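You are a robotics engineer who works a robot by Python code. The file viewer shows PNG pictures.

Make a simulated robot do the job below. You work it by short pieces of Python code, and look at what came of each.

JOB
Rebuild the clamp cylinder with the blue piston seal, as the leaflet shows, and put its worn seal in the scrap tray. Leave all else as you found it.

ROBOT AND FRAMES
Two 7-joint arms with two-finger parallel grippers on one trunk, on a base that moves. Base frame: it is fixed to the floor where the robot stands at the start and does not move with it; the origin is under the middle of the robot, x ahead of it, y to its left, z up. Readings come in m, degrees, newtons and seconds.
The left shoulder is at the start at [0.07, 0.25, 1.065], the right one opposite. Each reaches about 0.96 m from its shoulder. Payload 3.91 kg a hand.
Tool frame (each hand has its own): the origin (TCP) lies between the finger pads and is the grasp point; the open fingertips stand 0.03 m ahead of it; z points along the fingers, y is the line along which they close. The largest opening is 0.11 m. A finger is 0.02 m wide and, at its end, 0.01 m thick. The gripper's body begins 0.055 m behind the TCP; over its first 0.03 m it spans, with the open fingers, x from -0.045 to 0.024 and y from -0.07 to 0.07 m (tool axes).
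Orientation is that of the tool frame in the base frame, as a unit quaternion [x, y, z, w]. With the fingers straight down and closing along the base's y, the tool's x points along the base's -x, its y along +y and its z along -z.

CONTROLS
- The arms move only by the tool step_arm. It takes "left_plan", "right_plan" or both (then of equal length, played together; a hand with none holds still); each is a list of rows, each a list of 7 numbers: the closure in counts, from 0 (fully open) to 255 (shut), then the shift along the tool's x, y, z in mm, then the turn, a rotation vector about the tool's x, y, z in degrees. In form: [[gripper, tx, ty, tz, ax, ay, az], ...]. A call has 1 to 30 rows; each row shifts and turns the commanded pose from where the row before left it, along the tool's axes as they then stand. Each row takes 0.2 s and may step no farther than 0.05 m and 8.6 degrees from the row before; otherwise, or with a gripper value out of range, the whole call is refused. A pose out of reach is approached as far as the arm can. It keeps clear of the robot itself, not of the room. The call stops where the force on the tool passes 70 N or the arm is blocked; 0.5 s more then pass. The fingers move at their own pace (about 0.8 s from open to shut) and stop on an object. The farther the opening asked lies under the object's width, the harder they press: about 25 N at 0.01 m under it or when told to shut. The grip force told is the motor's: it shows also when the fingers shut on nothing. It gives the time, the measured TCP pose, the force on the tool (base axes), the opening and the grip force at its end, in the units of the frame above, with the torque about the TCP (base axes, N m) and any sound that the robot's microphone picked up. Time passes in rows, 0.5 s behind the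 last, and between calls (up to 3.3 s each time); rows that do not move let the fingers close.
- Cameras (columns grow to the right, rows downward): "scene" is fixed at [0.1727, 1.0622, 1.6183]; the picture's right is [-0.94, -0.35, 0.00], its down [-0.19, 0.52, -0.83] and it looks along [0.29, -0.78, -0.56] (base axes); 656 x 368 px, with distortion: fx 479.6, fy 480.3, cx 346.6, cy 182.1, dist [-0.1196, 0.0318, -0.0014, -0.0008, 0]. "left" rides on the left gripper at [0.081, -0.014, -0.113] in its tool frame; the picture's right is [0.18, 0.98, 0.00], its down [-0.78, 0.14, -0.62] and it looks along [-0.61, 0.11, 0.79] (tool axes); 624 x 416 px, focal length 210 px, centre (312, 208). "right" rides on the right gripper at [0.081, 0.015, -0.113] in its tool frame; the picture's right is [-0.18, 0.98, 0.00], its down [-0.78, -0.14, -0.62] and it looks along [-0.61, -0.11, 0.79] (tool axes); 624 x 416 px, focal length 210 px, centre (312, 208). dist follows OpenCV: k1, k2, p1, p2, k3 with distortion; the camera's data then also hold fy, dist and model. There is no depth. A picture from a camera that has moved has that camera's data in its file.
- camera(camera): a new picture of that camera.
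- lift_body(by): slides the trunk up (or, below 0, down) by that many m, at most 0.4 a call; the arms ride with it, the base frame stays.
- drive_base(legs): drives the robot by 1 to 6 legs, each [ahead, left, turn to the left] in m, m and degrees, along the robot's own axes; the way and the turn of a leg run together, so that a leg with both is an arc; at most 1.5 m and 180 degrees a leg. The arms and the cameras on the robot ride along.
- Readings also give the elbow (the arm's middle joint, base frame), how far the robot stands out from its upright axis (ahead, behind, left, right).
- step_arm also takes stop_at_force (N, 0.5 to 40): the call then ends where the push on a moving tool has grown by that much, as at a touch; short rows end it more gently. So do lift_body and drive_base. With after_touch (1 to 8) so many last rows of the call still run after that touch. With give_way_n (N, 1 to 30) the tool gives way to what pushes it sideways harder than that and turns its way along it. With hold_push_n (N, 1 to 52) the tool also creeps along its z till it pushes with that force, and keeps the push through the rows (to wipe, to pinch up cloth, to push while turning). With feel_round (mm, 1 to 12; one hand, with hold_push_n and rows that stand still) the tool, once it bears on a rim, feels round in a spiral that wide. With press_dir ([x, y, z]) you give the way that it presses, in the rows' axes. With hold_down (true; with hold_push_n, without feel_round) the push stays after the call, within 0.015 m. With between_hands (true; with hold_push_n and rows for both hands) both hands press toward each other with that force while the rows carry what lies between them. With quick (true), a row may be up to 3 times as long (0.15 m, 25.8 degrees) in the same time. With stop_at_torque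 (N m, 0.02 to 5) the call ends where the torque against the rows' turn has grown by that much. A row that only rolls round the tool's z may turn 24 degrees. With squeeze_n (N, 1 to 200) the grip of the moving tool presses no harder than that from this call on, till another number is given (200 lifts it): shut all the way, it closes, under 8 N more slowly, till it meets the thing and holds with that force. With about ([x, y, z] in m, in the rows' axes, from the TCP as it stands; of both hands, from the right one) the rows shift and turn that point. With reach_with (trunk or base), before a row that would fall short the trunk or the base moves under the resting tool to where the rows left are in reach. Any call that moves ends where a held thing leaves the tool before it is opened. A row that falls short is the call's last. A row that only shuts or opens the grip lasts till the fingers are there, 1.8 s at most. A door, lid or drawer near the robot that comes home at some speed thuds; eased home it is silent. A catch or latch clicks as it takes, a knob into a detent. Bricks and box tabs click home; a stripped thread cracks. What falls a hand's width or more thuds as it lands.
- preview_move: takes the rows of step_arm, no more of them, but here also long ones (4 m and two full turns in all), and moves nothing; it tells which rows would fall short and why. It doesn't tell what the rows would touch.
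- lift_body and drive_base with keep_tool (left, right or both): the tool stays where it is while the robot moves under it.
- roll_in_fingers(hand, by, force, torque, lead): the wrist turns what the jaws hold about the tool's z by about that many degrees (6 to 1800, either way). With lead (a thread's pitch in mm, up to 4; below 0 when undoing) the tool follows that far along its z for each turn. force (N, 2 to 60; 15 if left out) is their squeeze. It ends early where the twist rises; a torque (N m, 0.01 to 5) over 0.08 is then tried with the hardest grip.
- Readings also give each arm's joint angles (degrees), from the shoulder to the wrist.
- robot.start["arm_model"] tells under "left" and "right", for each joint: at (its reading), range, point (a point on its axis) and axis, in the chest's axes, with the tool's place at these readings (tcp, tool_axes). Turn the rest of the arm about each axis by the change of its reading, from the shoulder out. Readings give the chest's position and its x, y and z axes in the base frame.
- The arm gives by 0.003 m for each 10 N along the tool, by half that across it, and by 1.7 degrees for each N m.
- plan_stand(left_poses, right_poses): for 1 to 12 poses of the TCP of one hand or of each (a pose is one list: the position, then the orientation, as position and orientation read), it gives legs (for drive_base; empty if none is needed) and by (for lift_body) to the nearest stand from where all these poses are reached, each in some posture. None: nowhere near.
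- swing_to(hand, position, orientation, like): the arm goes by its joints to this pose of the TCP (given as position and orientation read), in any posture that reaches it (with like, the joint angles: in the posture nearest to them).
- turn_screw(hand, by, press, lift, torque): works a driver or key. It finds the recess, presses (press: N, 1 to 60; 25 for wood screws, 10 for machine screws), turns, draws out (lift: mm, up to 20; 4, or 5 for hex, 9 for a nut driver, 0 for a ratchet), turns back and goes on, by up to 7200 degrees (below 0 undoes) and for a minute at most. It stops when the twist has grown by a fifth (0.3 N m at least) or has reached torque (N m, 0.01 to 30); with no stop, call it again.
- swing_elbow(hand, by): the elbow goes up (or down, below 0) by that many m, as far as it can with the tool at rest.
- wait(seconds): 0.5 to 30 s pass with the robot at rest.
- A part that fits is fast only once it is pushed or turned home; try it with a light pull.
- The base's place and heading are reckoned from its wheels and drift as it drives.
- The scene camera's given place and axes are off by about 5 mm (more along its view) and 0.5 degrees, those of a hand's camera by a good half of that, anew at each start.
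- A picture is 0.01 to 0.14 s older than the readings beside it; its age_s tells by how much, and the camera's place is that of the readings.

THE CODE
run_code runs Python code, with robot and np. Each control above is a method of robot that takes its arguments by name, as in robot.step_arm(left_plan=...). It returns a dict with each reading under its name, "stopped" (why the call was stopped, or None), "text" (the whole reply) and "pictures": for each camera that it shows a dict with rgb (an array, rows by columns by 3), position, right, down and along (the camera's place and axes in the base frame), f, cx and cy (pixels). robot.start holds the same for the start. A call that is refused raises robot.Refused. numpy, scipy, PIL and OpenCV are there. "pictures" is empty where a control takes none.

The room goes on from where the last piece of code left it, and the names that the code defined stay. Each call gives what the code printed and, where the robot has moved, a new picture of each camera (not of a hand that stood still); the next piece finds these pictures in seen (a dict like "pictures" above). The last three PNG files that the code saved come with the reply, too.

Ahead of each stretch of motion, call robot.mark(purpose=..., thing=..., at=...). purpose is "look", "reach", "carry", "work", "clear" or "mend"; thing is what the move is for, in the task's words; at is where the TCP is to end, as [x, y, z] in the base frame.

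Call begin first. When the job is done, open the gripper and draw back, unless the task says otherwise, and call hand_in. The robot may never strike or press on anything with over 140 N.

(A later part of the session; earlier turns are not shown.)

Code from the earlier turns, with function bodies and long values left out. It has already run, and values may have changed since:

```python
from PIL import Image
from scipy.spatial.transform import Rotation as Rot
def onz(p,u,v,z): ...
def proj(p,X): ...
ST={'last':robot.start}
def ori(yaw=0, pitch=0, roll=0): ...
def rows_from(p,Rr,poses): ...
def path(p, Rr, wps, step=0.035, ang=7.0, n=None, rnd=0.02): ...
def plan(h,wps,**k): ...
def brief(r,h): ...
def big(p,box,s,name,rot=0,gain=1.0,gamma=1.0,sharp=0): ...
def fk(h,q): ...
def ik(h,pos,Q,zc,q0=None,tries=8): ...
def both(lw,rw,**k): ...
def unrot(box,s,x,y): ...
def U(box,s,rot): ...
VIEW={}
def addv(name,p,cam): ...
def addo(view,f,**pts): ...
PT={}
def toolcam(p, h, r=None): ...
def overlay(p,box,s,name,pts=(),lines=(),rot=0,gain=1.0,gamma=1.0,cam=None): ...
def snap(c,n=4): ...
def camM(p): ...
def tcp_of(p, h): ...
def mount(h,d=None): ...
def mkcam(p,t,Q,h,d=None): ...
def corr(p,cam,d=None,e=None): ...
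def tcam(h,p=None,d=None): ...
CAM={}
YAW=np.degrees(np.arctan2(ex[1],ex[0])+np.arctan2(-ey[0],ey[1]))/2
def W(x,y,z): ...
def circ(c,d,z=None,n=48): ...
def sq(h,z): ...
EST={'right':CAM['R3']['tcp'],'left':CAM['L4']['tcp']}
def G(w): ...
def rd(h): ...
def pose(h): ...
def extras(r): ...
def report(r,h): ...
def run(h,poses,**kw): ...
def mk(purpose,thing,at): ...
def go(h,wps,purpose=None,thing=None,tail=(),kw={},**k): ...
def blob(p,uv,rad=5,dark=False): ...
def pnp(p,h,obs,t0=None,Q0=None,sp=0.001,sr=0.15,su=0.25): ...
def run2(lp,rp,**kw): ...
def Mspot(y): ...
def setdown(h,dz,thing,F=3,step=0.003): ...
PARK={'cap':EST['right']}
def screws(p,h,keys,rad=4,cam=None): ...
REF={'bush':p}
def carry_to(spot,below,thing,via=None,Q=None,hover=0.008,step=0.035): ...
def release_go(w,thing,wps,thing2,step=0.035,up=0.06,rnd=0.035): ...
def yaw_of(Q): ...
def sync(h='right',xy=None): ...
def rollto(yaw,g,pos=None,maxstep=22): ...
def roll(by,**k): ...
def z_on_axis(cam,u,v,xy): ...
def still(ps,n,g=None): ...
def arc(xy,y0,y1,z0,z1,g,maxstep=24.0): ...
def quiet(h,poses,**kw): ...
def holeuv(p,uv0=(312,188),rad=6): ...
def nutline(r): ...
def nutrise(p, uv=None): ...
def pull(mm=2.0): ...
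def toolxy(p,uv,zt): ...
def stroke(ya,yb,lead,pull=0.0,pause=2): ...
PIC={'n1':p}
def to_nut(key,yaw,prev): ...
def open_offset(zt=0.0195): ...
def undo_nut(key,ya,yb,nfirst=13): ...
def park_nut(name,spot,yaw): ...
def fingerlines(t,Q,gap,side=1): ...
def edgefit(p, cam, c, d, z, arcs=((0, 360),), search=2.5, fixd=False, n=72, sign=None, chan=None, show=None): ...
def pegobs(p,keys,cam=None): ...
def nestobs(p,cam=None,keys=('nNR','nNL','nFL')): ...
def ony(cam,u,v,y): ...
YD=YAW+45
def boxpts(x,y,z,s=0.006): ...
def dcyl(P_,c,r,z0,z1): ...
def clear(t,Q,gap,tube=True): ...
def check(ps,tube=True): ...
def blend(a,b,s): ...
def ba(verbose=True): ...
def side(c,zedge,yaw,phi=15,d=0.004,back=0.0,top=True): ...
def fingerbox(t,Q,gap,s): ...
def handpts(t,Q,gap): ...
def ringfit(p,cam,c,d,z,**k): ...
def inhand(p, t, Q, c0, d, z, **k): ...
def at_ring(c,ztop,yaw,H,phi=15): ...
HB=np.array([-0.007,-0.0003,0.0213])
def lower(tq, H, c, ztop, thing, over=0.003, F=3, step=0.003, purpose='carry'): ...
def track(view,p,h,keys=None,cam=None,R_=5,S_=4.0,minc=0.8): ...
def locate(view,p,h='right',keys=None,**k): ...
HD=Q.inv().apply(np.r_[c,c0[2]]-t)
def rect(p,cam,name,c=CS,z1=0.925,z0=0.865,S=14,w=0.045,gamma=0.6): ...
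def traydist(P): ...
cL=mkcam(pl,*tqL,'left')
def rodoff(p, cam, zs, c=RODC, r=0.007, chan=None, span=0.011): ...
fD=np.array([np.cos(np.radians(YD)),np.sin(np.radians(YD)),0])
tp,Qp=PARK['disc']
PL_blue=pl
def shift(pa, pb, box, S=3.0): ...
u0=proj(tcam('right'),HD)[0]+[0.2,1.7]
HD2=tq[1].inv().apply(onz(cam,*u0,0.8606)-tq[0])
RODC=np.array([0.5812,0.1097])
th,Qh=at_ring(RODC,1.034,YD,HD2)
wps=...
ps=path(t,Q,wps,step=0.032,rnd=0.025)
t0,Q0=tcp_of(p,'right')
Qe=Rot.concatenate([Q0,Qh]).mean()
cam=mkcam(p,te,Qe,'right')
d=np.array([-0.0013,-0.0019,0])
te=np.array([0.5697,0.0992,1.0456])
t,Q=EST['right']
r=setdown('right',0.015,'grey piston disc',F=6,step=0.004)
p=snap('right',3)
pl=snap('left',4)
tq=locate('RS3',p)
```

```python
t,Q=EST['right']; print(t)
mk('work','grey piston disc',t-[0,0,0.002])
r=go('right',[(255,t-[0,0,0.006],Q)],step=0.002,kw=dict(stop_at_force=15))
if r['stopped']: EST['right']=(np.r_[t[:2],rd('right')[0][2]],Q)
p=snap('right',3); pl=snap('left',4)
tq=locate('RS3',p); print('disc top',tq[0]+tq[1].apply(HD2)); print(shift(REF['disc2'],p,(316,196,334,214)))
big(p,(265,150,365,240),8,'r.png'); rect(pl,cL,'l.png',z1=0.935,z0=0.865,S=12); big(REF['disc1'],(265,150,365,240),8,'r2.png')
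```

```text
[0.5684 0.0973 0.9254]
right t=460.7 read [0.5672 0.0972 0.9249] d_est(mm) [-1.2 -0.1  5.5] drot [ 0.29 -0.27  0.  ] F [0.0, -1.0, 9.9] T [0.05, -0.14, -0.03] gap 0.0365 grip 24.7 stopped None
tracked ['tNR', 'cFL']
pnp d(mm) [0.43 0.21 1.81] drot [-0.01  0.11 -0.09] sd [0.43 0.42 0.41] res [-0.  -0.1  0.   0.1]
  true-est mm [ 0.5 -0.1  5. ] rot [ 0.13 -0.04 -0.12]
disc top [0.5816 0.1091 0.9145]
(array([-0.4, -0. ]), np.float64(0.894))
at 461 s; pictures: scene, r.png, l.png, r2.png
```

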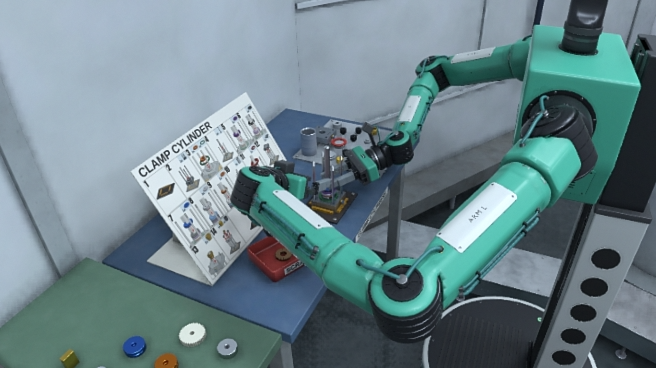

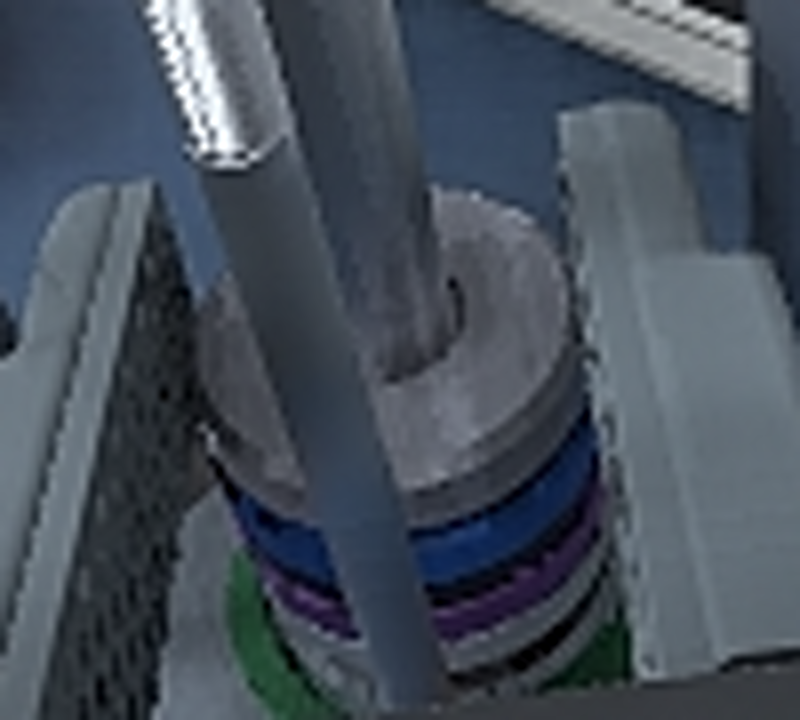

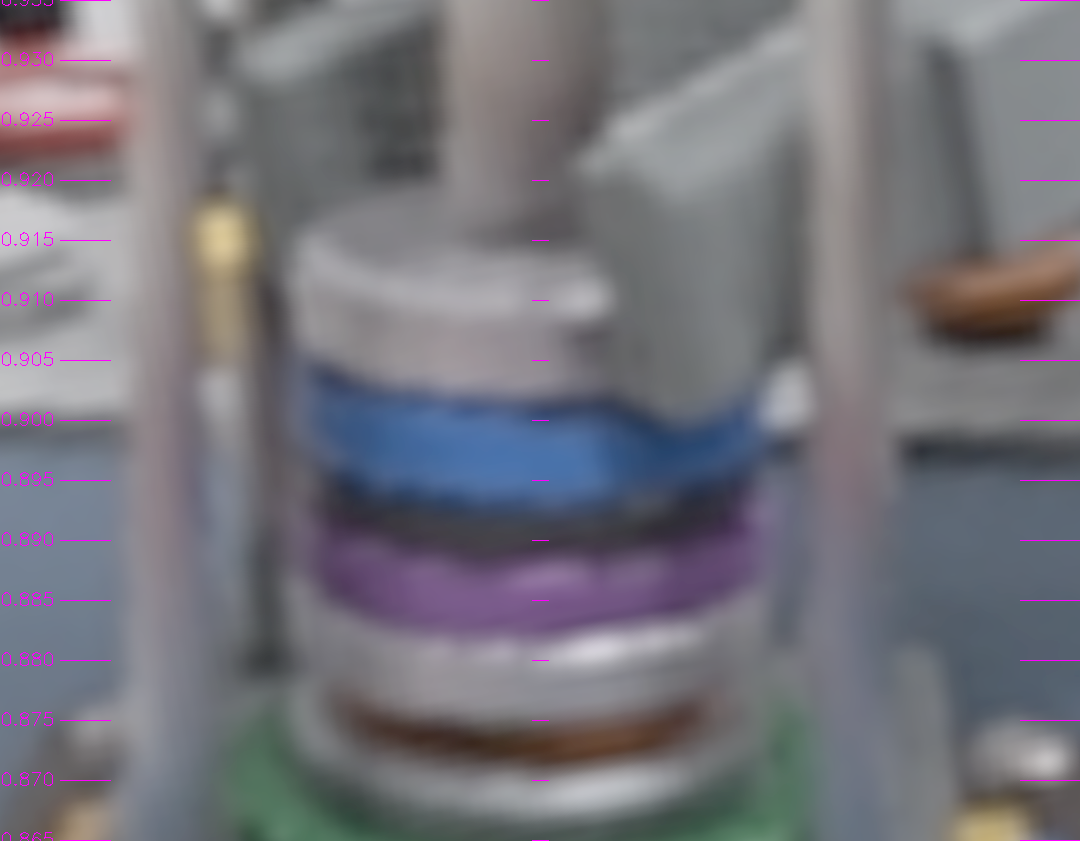

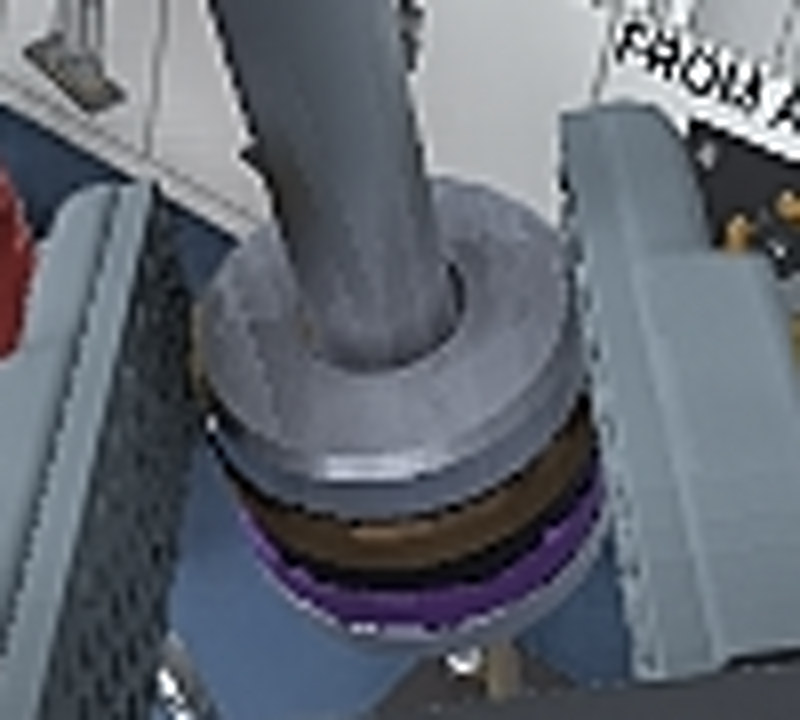

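```python
t,Q=EST['right']; pl0=pl
mk('work','grey piston disc',np.r_[t[:2],0.929])
r=go('right',[(255,np.r_[t[:2],0.929],Q)],step=0.004,tail=(255,255,255)); print(r.get('right_mean force'))
pl=snap('left',4); rect(pl,cL,'l.png',z1=0.935,z0=0.865,S=12)
print('rod top shift px',shift(PL_blue,pl,(300,168,314,184),S=6))
```

```text
right t=462.2 read [0.5678 0.0972 0.9282] d_est(mm) [-0.6 -0.1 -0.8] drot [-0.06  0.38 -0.07] F [0.6, 0.4, -2.8] T [-0.05, 0.02, -0.04] gap 0.0365 grip 25.4 stopped None
[0.3, -0.05, -2.35]
rod top shift px (array([1.3, 1.5]), np.float64(0.733))
at 462 s; pictures: scene, right, l.png
```

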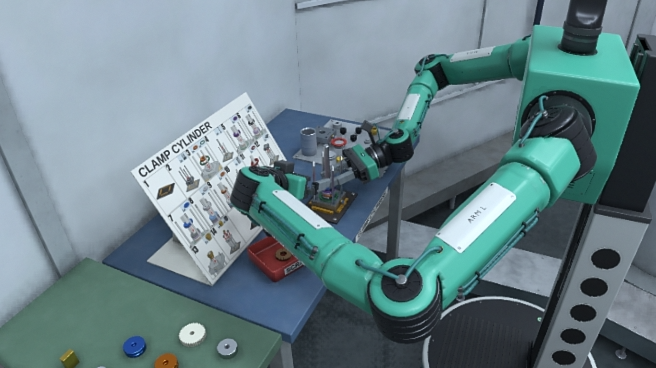

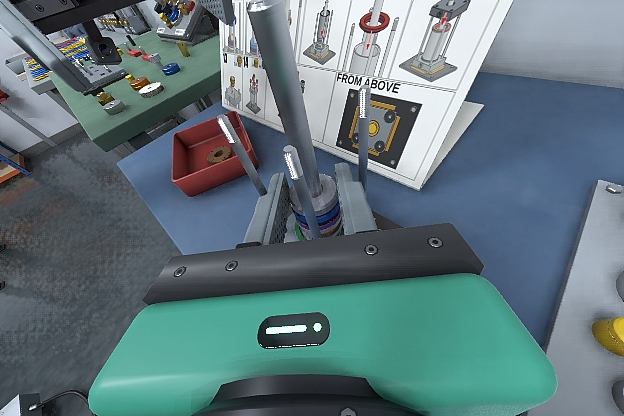

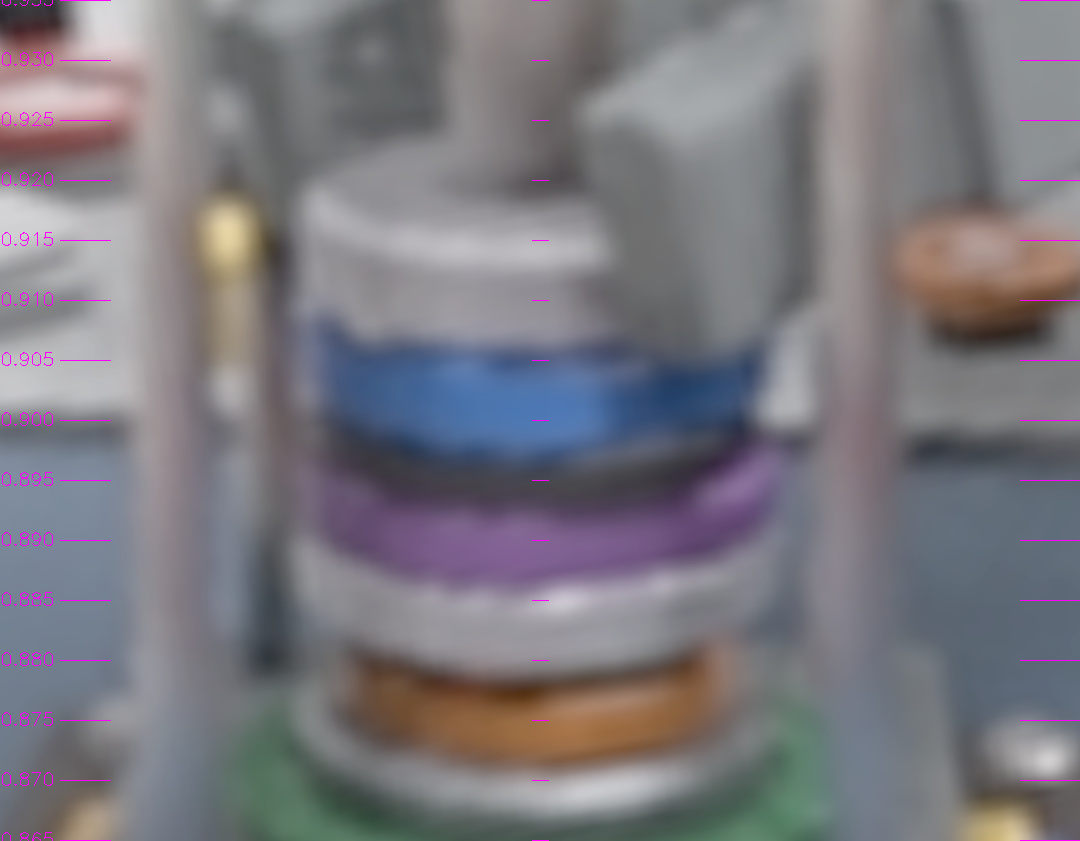

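```python
t,Q=EST['right']; t=np.r_[t[:2],0.9238]
mk('work','grey piston disc',t); r=go('right',[(255,t,Q)],step=0.003,tail=(255,))
tp,Qp=at_ring(PT['A1'],0.8577,YAW,HB); print(tp)
wps=[(G(0.044),t-0.072*fD+[0,0,0.008],Q),(G(0.044),np.array([0.497,-0.04,0.925]),ori(YAW+12,75,180)),(G(0.044),tp+[0,0.002,0.036],Qp),(G(0.044),tp+[0,0,0.015],Qp)]
ps=path(t,Q,wps,step=0.028,rnd=0.015); check(ps,False)
mk('clear','grey piston disc',t-0.072*fD); run('right',[(G(0.044),t,Q)])
mk('reach','orange bumper',tp); r=run('right',ps)
p=snap('right',3); tq=locate('RS2',p); cam=mkcam(p,*tq,'right')
for zt in (0.857,0.8577,0.8585): print(zt,edgefit(p,cam,PT['A1'],0.031,zt,arcs=((-100,100),),chan=(1,0,-1)))
c,dd,e=edgefit(p,cam,PT['A1'],0.031,0.8577,arcs=((-100,100),),chan=(1,0,-1))
overlay(p,(265,160,365,240),9,'r.png',lines=[circ(c,dd,0.8577),circ(c,dd,0.8527)],cam=cam)
pl=snap('left',4); rect(pl,cL,'l.png',z1=0.935,z0=0.865,S=12); PL_disc=pl
```

```text
right t=463.3 read [0.5667 0.0978 0.9227] d_est(mm) [-1.7  0.5 -1.1] drot [ 0.24  0.05 -0.1 ] F [-0.9, -1.4, 2.2] T [0.04, -0.02, 0.02] gap 0.0365 grip 24.9 stopped None
[ 0.5015 -0.0971  0.87  ]
{'f_rod': (15, 0), 'f_tie': (3, 0), 'f_table': (29, 11), 'b_tie': (39, 0), 'b_table': (25, 11)}
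right t=463.8 read [0.5672 0.0973 0.9233] d_est(mm) [-1.2  0.  -0.5] drot [ 0.2   0.14 -0.07] F [0.3, 0.7, 0.8] T [-0.02, -0.02, 0.0] gap 0.0442 grip 0.1 stopped None
right t=466.6 read [ 0.5006 -0.0978  0.8854] d_est(mm) [-0.9 -0.7  0.4] drot [-0.06 -0.04  0.14] F [0.1, 0.1, -0.2] T [0.01, -0.01, -0.03] gap 0.0442 grip 0.1 stopped None
tracked ['B1', 'B2', 'B3', 'nFR', 'bFL', 'nNR', 'nNL']
pnp d(mm) [-0.04  0.24 -0.47] drot [ 0.01 -0.01 -0.24] sd [0.23 0.25 0.21] res [-0.1  0.7  0.4  0.2  0.1 -0.2 -0.6  0.8 -0.4 -0.1  0.1 -1.5  0.1 -0.2]
  true-est mm [-0.1 -0.5  0.3] rot [-0.03 -0.02 -0.16]
0.857 (array([ 0.5208, -0.0968]), np.float64(0.03144971602720816), 0.02059227384792427)
0.8577 (array([ 0.5203, -0.0969]), np.float64(0.03128363695397195), 0.02049886714634245)
0.8585 (array([ 0.5196, -0.0969]), np.float64(0.0311167488599832), 0.025726346486919027)
at 467 s; pictures: scene, right, r.png, l.png
```

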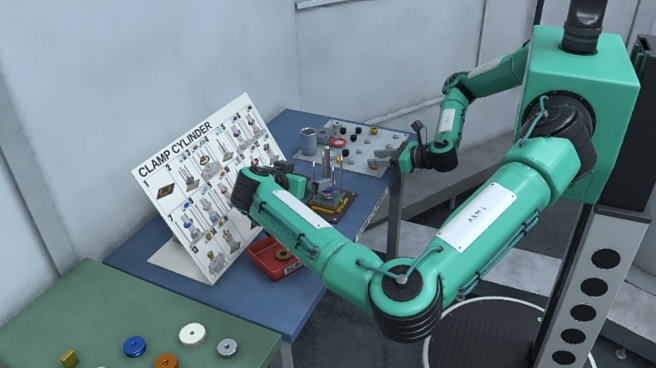

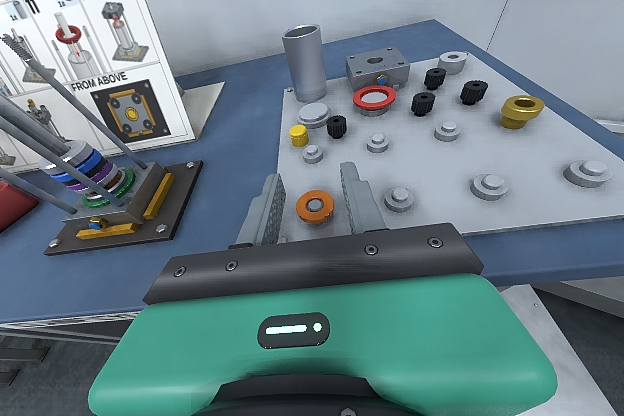

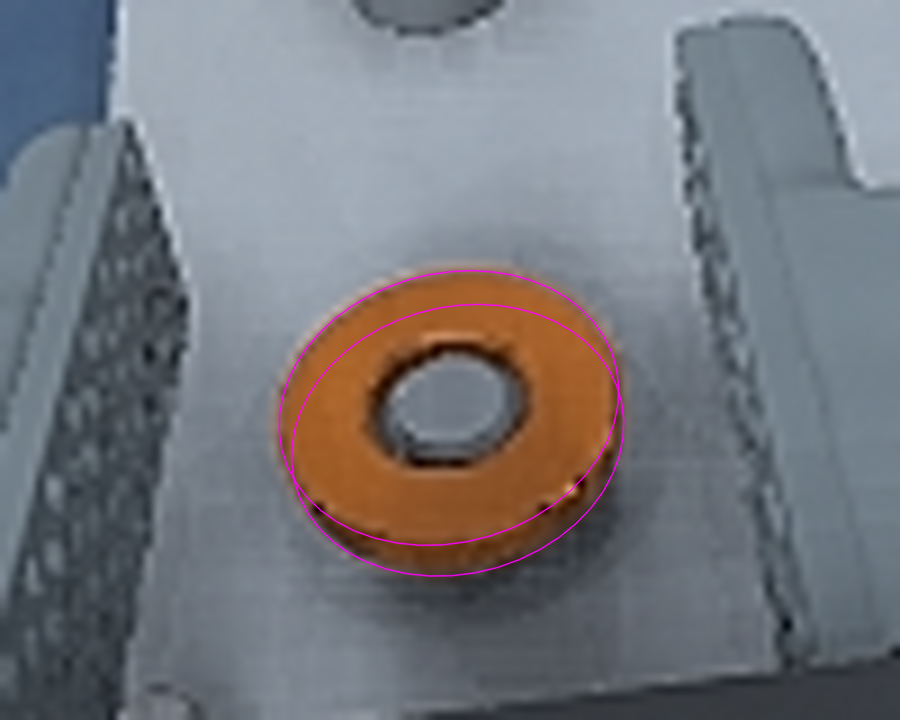

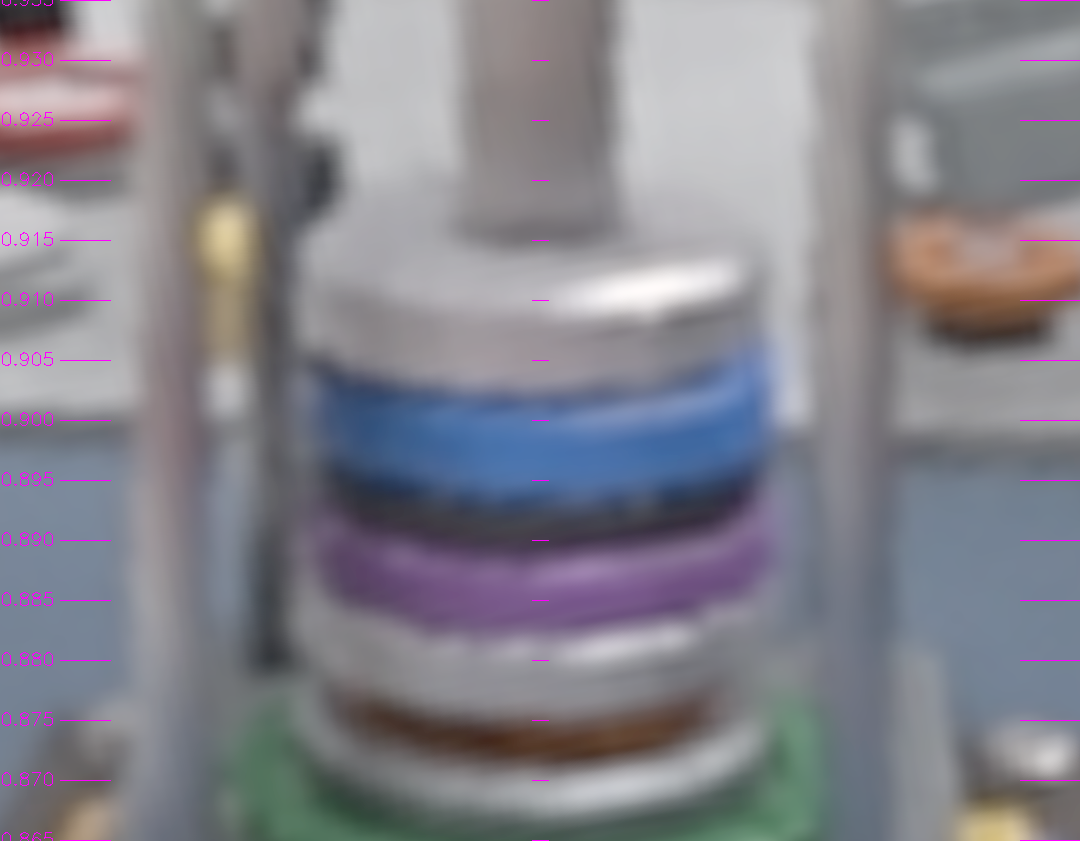

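```python
rect(VIEW['LS'][0],CAM['LS'],'l0.png',z1=0.935,z0=0.865,S=12)
a=np.array(Image.open('l0.png')); b=np.array(Image.open('l.png'))
Image.fromarray(np.hstack([a[:,:540],b[:,540:]])).save('l1.png'); Image.fromarray(np.hstack([b[:,:540],a[:,540:]])).save('l2.png')
```

```text
at 467 s; pictures: l0.png, l1.png, l2.png
```

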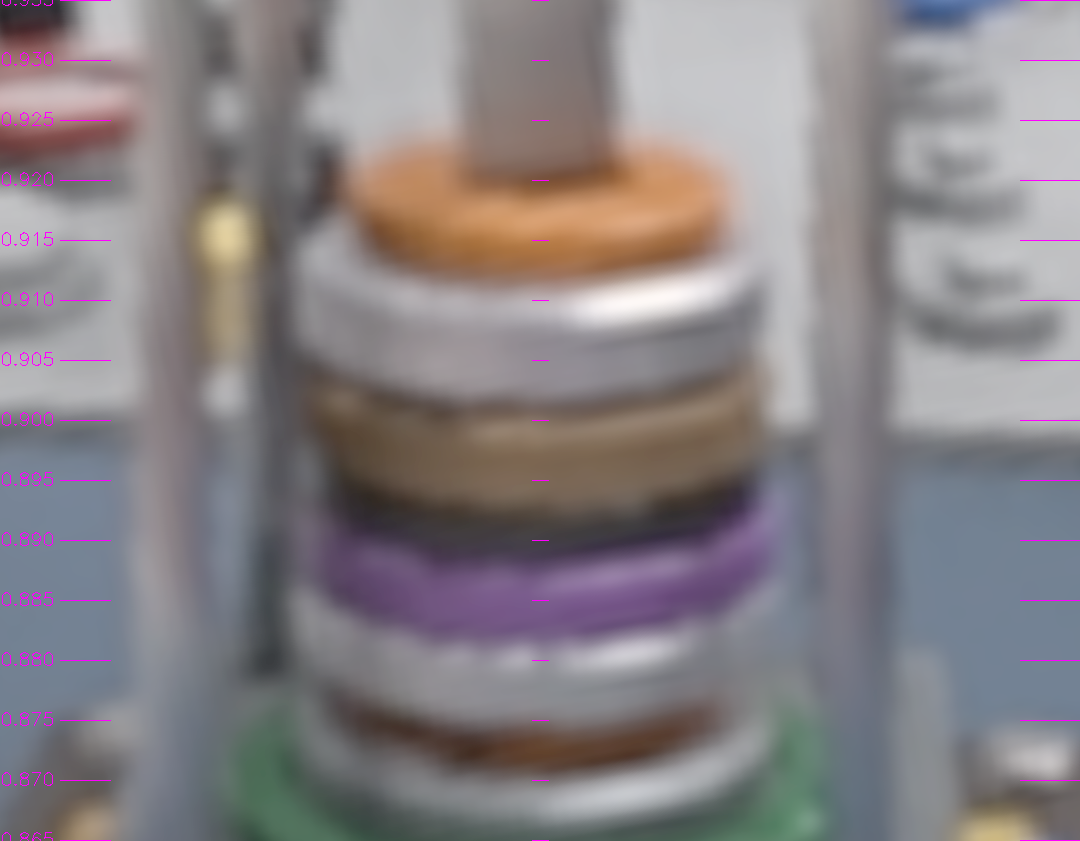

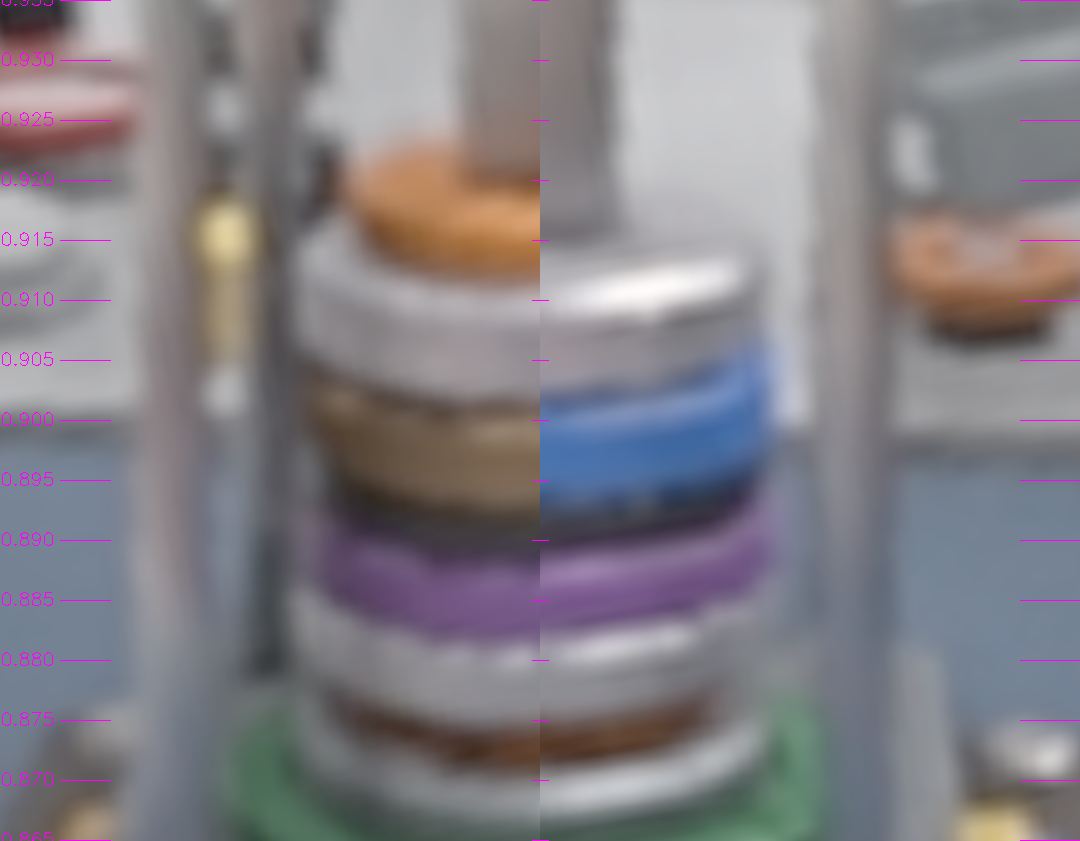

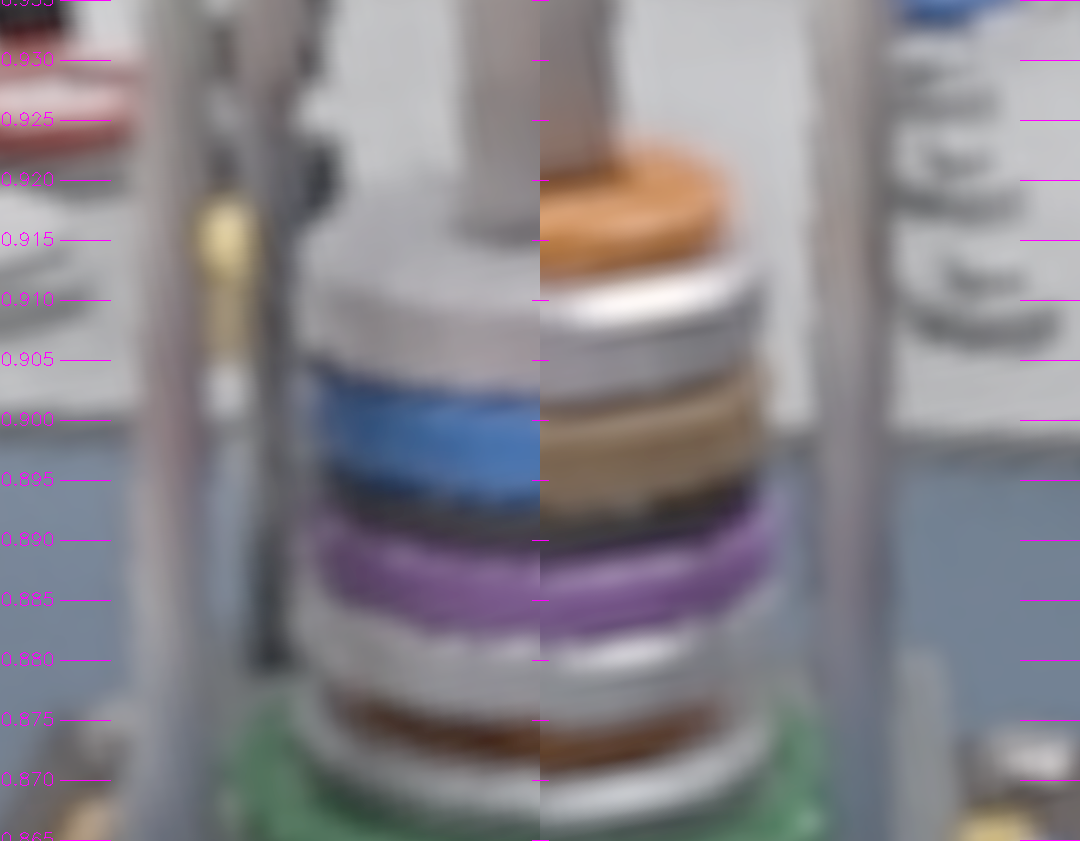

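```python
EST['right']=(tq[0].copy(),Qp)
tgb=at_ring(c,0.8577,YAW,HB)[0]+[0,0,0.0005]; print(tgb)
r=go('right',[(G(0.042),tgb,Qp)],'reach','orange bumper',step=0.009,tail=(255,255))
assert 0.028<r['right_finger_gap']<0.033
p=snap('right',3); tq=locate('RS2',p); REF['bump2']=p
HB2=inhand(p,*tq,np.r_[c,0.8577],0.0312,0.8577,arcs=((-70,70),),chan=(1,0,-1),fixd=True); print(HB2)
t,Q=tq[0].copy(),Qp; EST['right']=(t,Q)
RODC=np.array([0.5812,0.1088])
th,Qh=at_ring(RODC,1.031,YD,HB2); print(th)
wps=[(255,t+[0,0,0.06],Q),(255,np.array([0.508,-0.03,1.02]),ori(YAW+20,75,180)),(255,np.array([0.538,0.048,1.072]),ori(YD-5,75,180)),(255,th+[0,0,0.022],Qh),(255,th,Qh)]
ps=path(t,Q,wps,step=0.032,rnd=0.025); check(ps[3:]); print(len(ps),[ (a+b.apply(HB2)).round(4) for g,a,b in ps[-5:]])
mk('carry','orange bumper',at_ring(RODC,0.920,YD,HB2)[0]); r=run('right',ps)
p=snap('right',4); pl=snap('left',4)
t0,Q0=tcp_of(p,'right'); print(t0,(Q0*Qh.inv()).as_rotvec(degrees=True))
te=(2*t0+EST['right'][0])/3; Qe=Rot.concatenate([Q0,Qh]).mean(); cam=mkcam(p,te,Qe,'right')
print('ring by pose',te+Qe.apply(HB2))
rodoff(p,cam,np.arange(0.975,0.993,0.001),c=RODC,chan=(1,0,-1)); rodoff(pl,cL,np.arange(1.0,1.016,0.001),c=RODC)
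rect(p,cam,'r.png',c=RODC,z1=1.055,z0=0.96,S=9,gamma=0.8); rect(pl,cL,'l.png',c=RODC,z1=1.045,z0=0.995)
```

```text
[ 0.5015 -0.0962  0.8705]
right t=468.2 read [ 0.501  -0.096   0.8702] d_est(mm) [-0.5  0.2 -0.3] drot [-0.22  0.12  0.16] F [-0.1, 0.1, 0.0] T [-0.01, 0.0, 0.0] gap 0.0304 grip 25.2 stopped None
tracked ['B1', 'B2', 'B3', 'nFR', 'bFL', 'nNR', 'nNL']
pnp d(mm) [ 0.39  0.86 -0.5 ] drot [ 0.01  0.04 -0.27] sd [0.22 0.24 0.19] res [-0.2  0.6  0.2  0.2  0.1 -0.2 -0.7  0.8 -0.1 -0.   0.2 -1.7  0.  -0.2]
  true-est mm [ 0.5  0.7 -0. ] rot [-0.12  0.12 -0.19]
  ring fit [ 0.5207 -0.0962] 0.0312 0.08
[-0.0074 -0.0004  0.0214]
[0.5675 0.096  1.0437]
{'f_rod': (15, 8)}
12 [array([0.5446, 0.0337, 1.0432]), array([0.5545, 0.0609, 1.0555]), array([0.5694, 0.0884, 1.0556]), array([0.5811, 0.1086, 1.0439]), array([0.5812, 0.1088, 1.031 ])]
right t=471.1 read [0.5657 0.0947 1.0446] d_est(mm) [-1.8 -1.3  0.9] drot [-0.08  0.03  0.12] F [0.1, -0.1, -0.1] T [-0.02, 0.02, 0.0] gap 0.0304 grip 25.6 stopped None
[0.5673 0.0939 1.0454] [-0.1049  0.0204  0.0641]
ring by pose [0.581  0.1074 1.0321]
  edges mm -6.75 6.9 mid 0.07 lat [ 0.77 -0.63]
  edges mm -7.05 6.15 mid -0.45 lat [-1. -0.]
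at 471 s; pictures: scene, right, r.png, l.png
```

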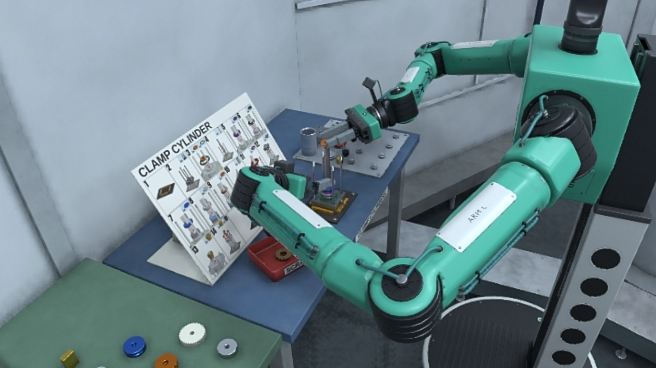

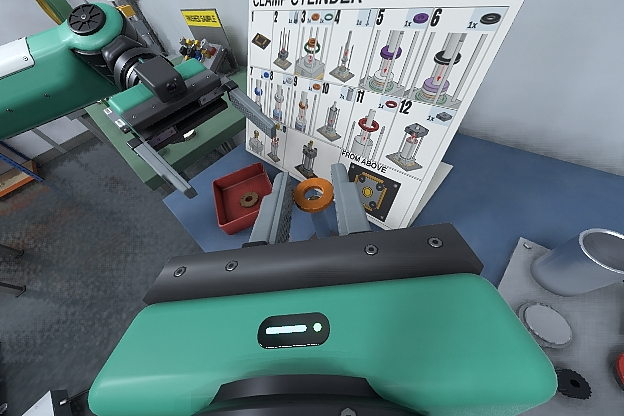

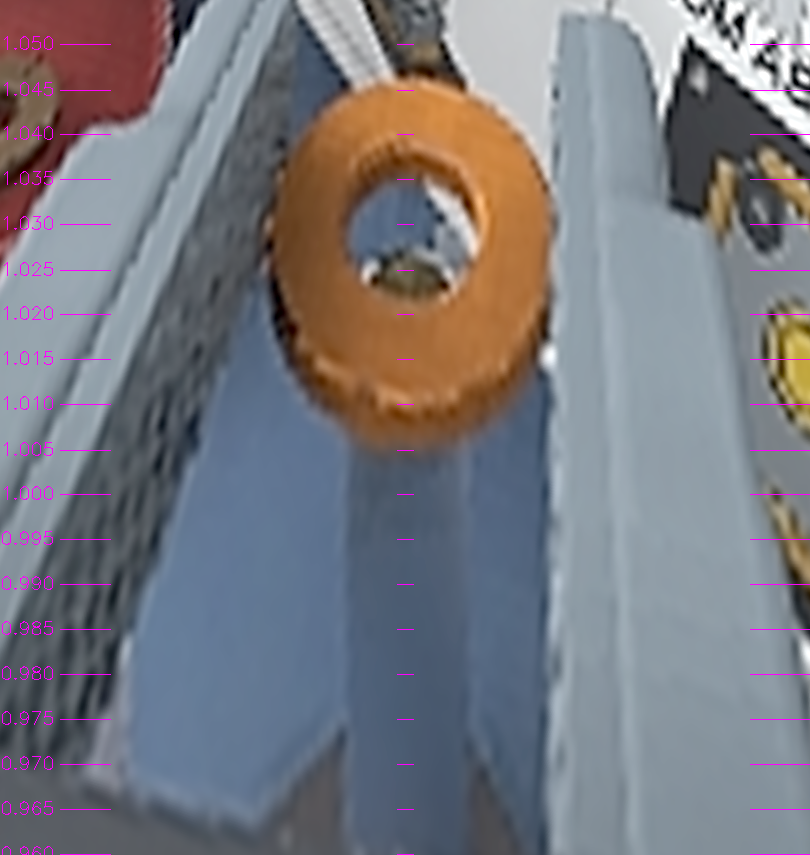

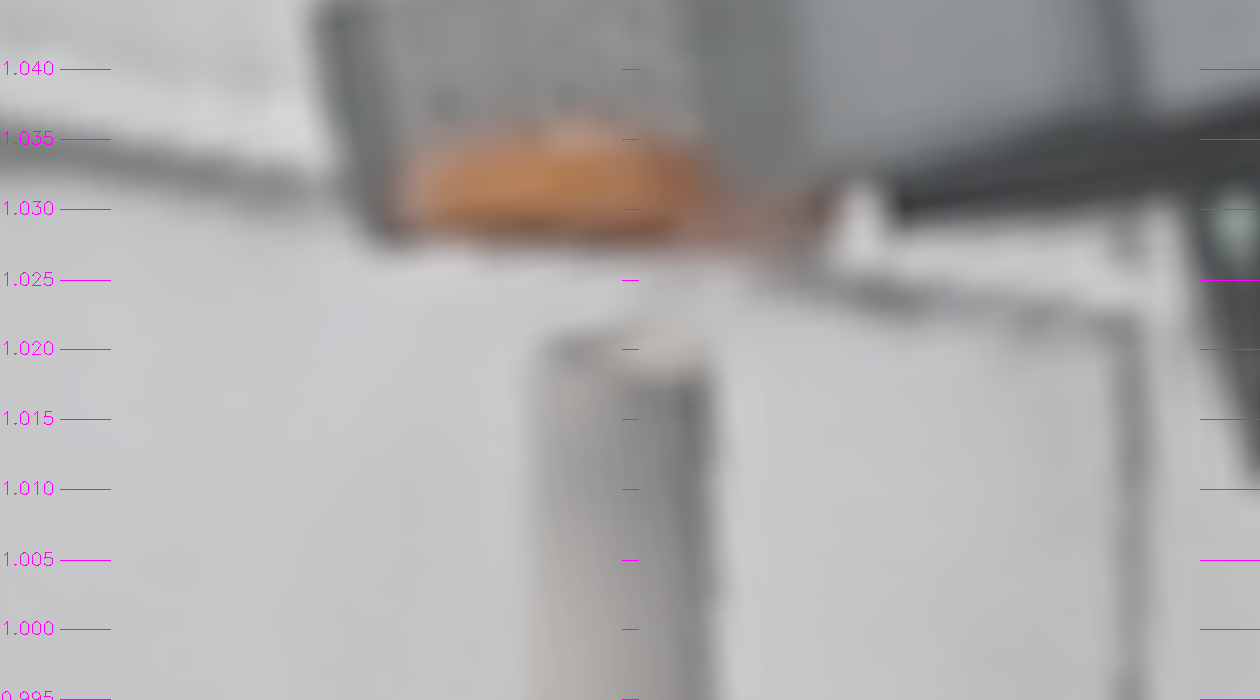

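```python
d=np.array([-0.0002,0.0006,0])
EST['right']=(te.copy(),Qh)
r=go('right',[(255,te+d-[0,0,0.003],Qh),(255,te+d-[0,0,0.022],Qh)],step=0.005,rnd=0,kw=dict(stop_at_force=5))
assert not r['stopped'] and np.linalg.norm(r['right_ft_force'])<3
t,Q=EST['right']
r=go('right',[(255,t-[0,0,0.082],Q)],step=0.014)
assert not r['stopped'] and np.linalg.norm(r['right_ft_force'])<4
r=setdown('right',0.010,'orange bumper',F=5,step=0.004)
p=snap('right',3); pl=snap('left',4)
tq=locate('RS3',p); print('top',tq[0]+tq[1].apply(HB2))
big(p,(265,150,365,240),8,'r.png'); rect(pl,cL,'l.png',z1=0.935,z0=0.865,S=12)
```

```text
right t=473.4 read [0.5664 0.0962 1.0215] d_est(mm) [-0.8  1.  -1.4] drot [-0.16 -0.    0.05] F [0.2, 0.2, -0.9] T [-0.02, 0.02, 0.01] gap 0.0304 grip 24.6 stopped None
right t=475.1 read [0.5659 0.0966 0.9413] d_est(mm) [-1.3  1.4  0.4] drot [-0.16 -0.    0.05] F [0.0, 0.1, 1.2] T [0.01, -0.03, -0.02] gap 0.0304 grip 24.8 stopped None
right t=476.6 read [0.5662 0.0959 0.9337] d_est(mm) [-1.   0.7  2.8] drot [-0.1   0.02 -0.03] F [0.4, 1.5, 0.8] T [0.07, 0.0, -0.01] gap 0.0304 grip 25.3 stopped stopped in row 4 (right hand): the force on the tool changed by as much as was asked; the commanded pose now lies on the row's line, as far along as the tool got
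  >> ["stopped in row 4 (right hand): the force on the tool changed by as much as was asked; the commanded pose now lies on the row's line, as far along as the tool got"]
tracked ['tNR', 'tNL', 'cFL', 'bFL']
pnp d(mm) [-0.85 -0.71  0.75] drot [0.18 0.36 0.2 ] sd [0.3  0.36 0.29] res [ 0.4 -0.4 -0.6  0.4  0.5 -0.5 -0.6  1.1]
  true-est mm [-0.9 -0.9  1. ] rot [0.12 0.38 0.17]
top [0.5798 0.1072 0.9219]
at 477 s; pictures: scene, right, r.png, l.png
```

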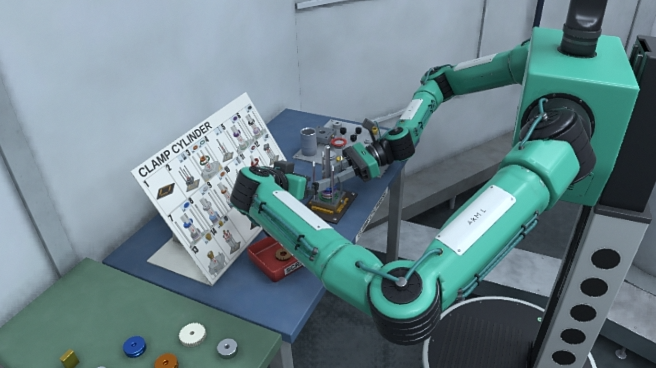

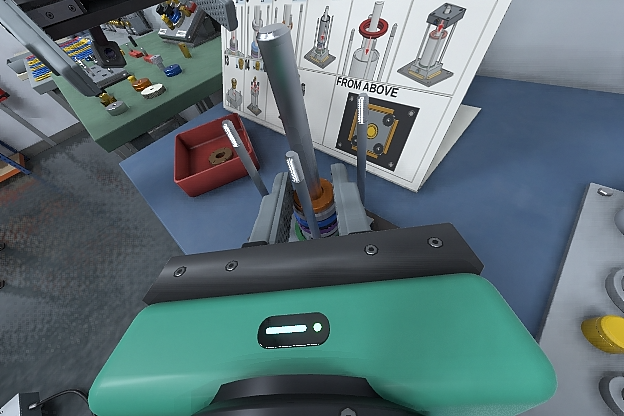

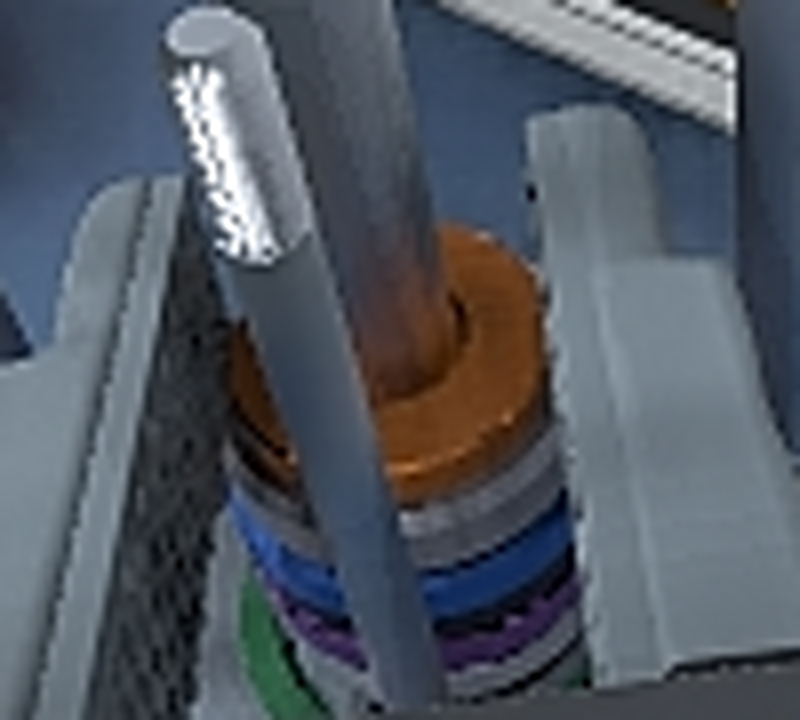

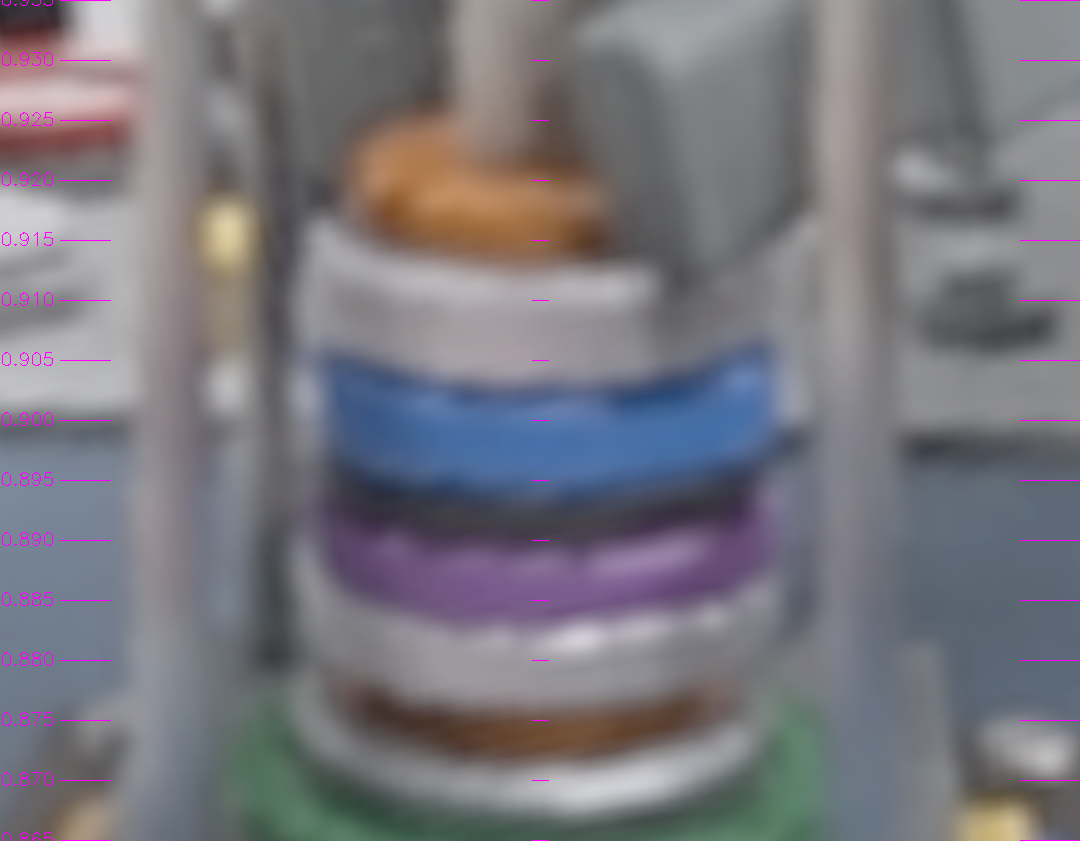

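```python
t,Q=EST['right']; t=np.array([0.5665,0.0958,0.934]); EST['right']=(t,Q)
tT=PARK['tube'][0]; hov=tT+[0,0,0.032]
p1=path(t,Q,[(G(0.040),t-0.072*fD+[0,0,0.016],Q)],step=0.022); p1[-1]=(G(0.040),p1[-1][1],Q)
t1=p1[-1][1]
from scipy.interpolate import CubicSpline
K=np.array([t1,(0.512,0.01,0.985),(0.55,-0.045,1.03),(0.62,-0.085,1.05),(0.70,-0.108,1.035),hov+[-0.004,0,0.025],hov])
s_=np.r_[0,np.cumsum(np.linalg.norm(np.diff(K,axis=0),axis=1))]; s_/=s_[-1]; sp=CubicSpline(s_,K)
N=30; w=np.ones(N); w[0]=0.6; w[-1]=0.4; S_=np.cumsum(w)/w.sum()
p2=[(G(0.040) if s<0.15 else G(0.062),sp(s),blend((YD,75,-180),(YAW,0,0),min(1,s/0.94))) for s in S_]
rows=rows_from(t1,Q,p2); print(max(np.linalg.norm(r_[4:]) for r_ in rows),max(np.linalg.norm(r_[1:4]) for r_ in rows))
check(p1+p2,True)
allr=rows_from(t,Q,[p1[-1]]+p2[1::2]); print(robot.preview_move(right_plan=allr)['text'][:300]); print(ST['last']['right_joint angles'],ST['last']["right joints allow a turn about the tool's z of"])
```

```text
8.6979882009864 13.314950168169533
{'f_rod': (13, 0), 'f_tie': (4, 0), 'f_tube': (27, 34), 'b_tie': (38, 0)}
every row is in reach
[60.9, 24.4, -91.7, 111.1, -11.9, -46.9, -100.4] [190.0, -140.0]
at 477 s; pictures: scene
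```

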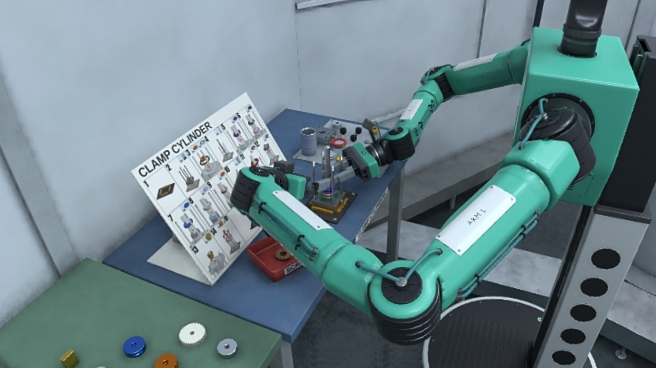

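```python
p2=[(G(0.040) if s<0.15 else G(0.062),sp(s),blend((YD,75,-180),(YAW,0,0),min(1,s/0.965))) for s in S_]
rows=rows_from(t1,Q,p2); assert max(np.linalg.norm(r_[4:]) for r_ in rows)<8.6
mk('clear','orange bumper',t1); r=run('right',[(G(0.040),t,Q)]+p1)
mk('reach','tube',tT); r=run('right',p2)
print(r['right_joint angles'])
p=snap('right',3); pl=snap('left',4); PL_bump=pl
rect(pl,cL,'l.png',z1=0.935,z0=0.865,S=12)
big(p,(200,100,430,280),4,'r.png'); big(PIC['tube'],(200,100,430,280),4,'r2.png')
```

```text
right t=478.6 read [0.5118 0.0464 0.9484] d_est(mm) [-1.1 -1.3 -1.6] drot [-0.08  0.03  0.12] F [-0.1, -0.5, 0.1] T [0.03, 0.01, 0.02] gap 0.0404 grip 0.1 stopped None
right t=485.0 read [ 0.7369 -0.1128  0.9746] d_est(mm) [-1.1  0.2 -1.1] drot [-0.34  0.24 -0.37] F [-0.6, -0.1, 0.8] T [-0.02, 0.0, -0.02] gap 0.0614 grip 0.1 stopped None
[70.3, 13.4, -54.8, 63.2, 57.8, -106.3, 42.4]
at 485 s; pictures: scene, right, l.png, r.png, r2.png
```

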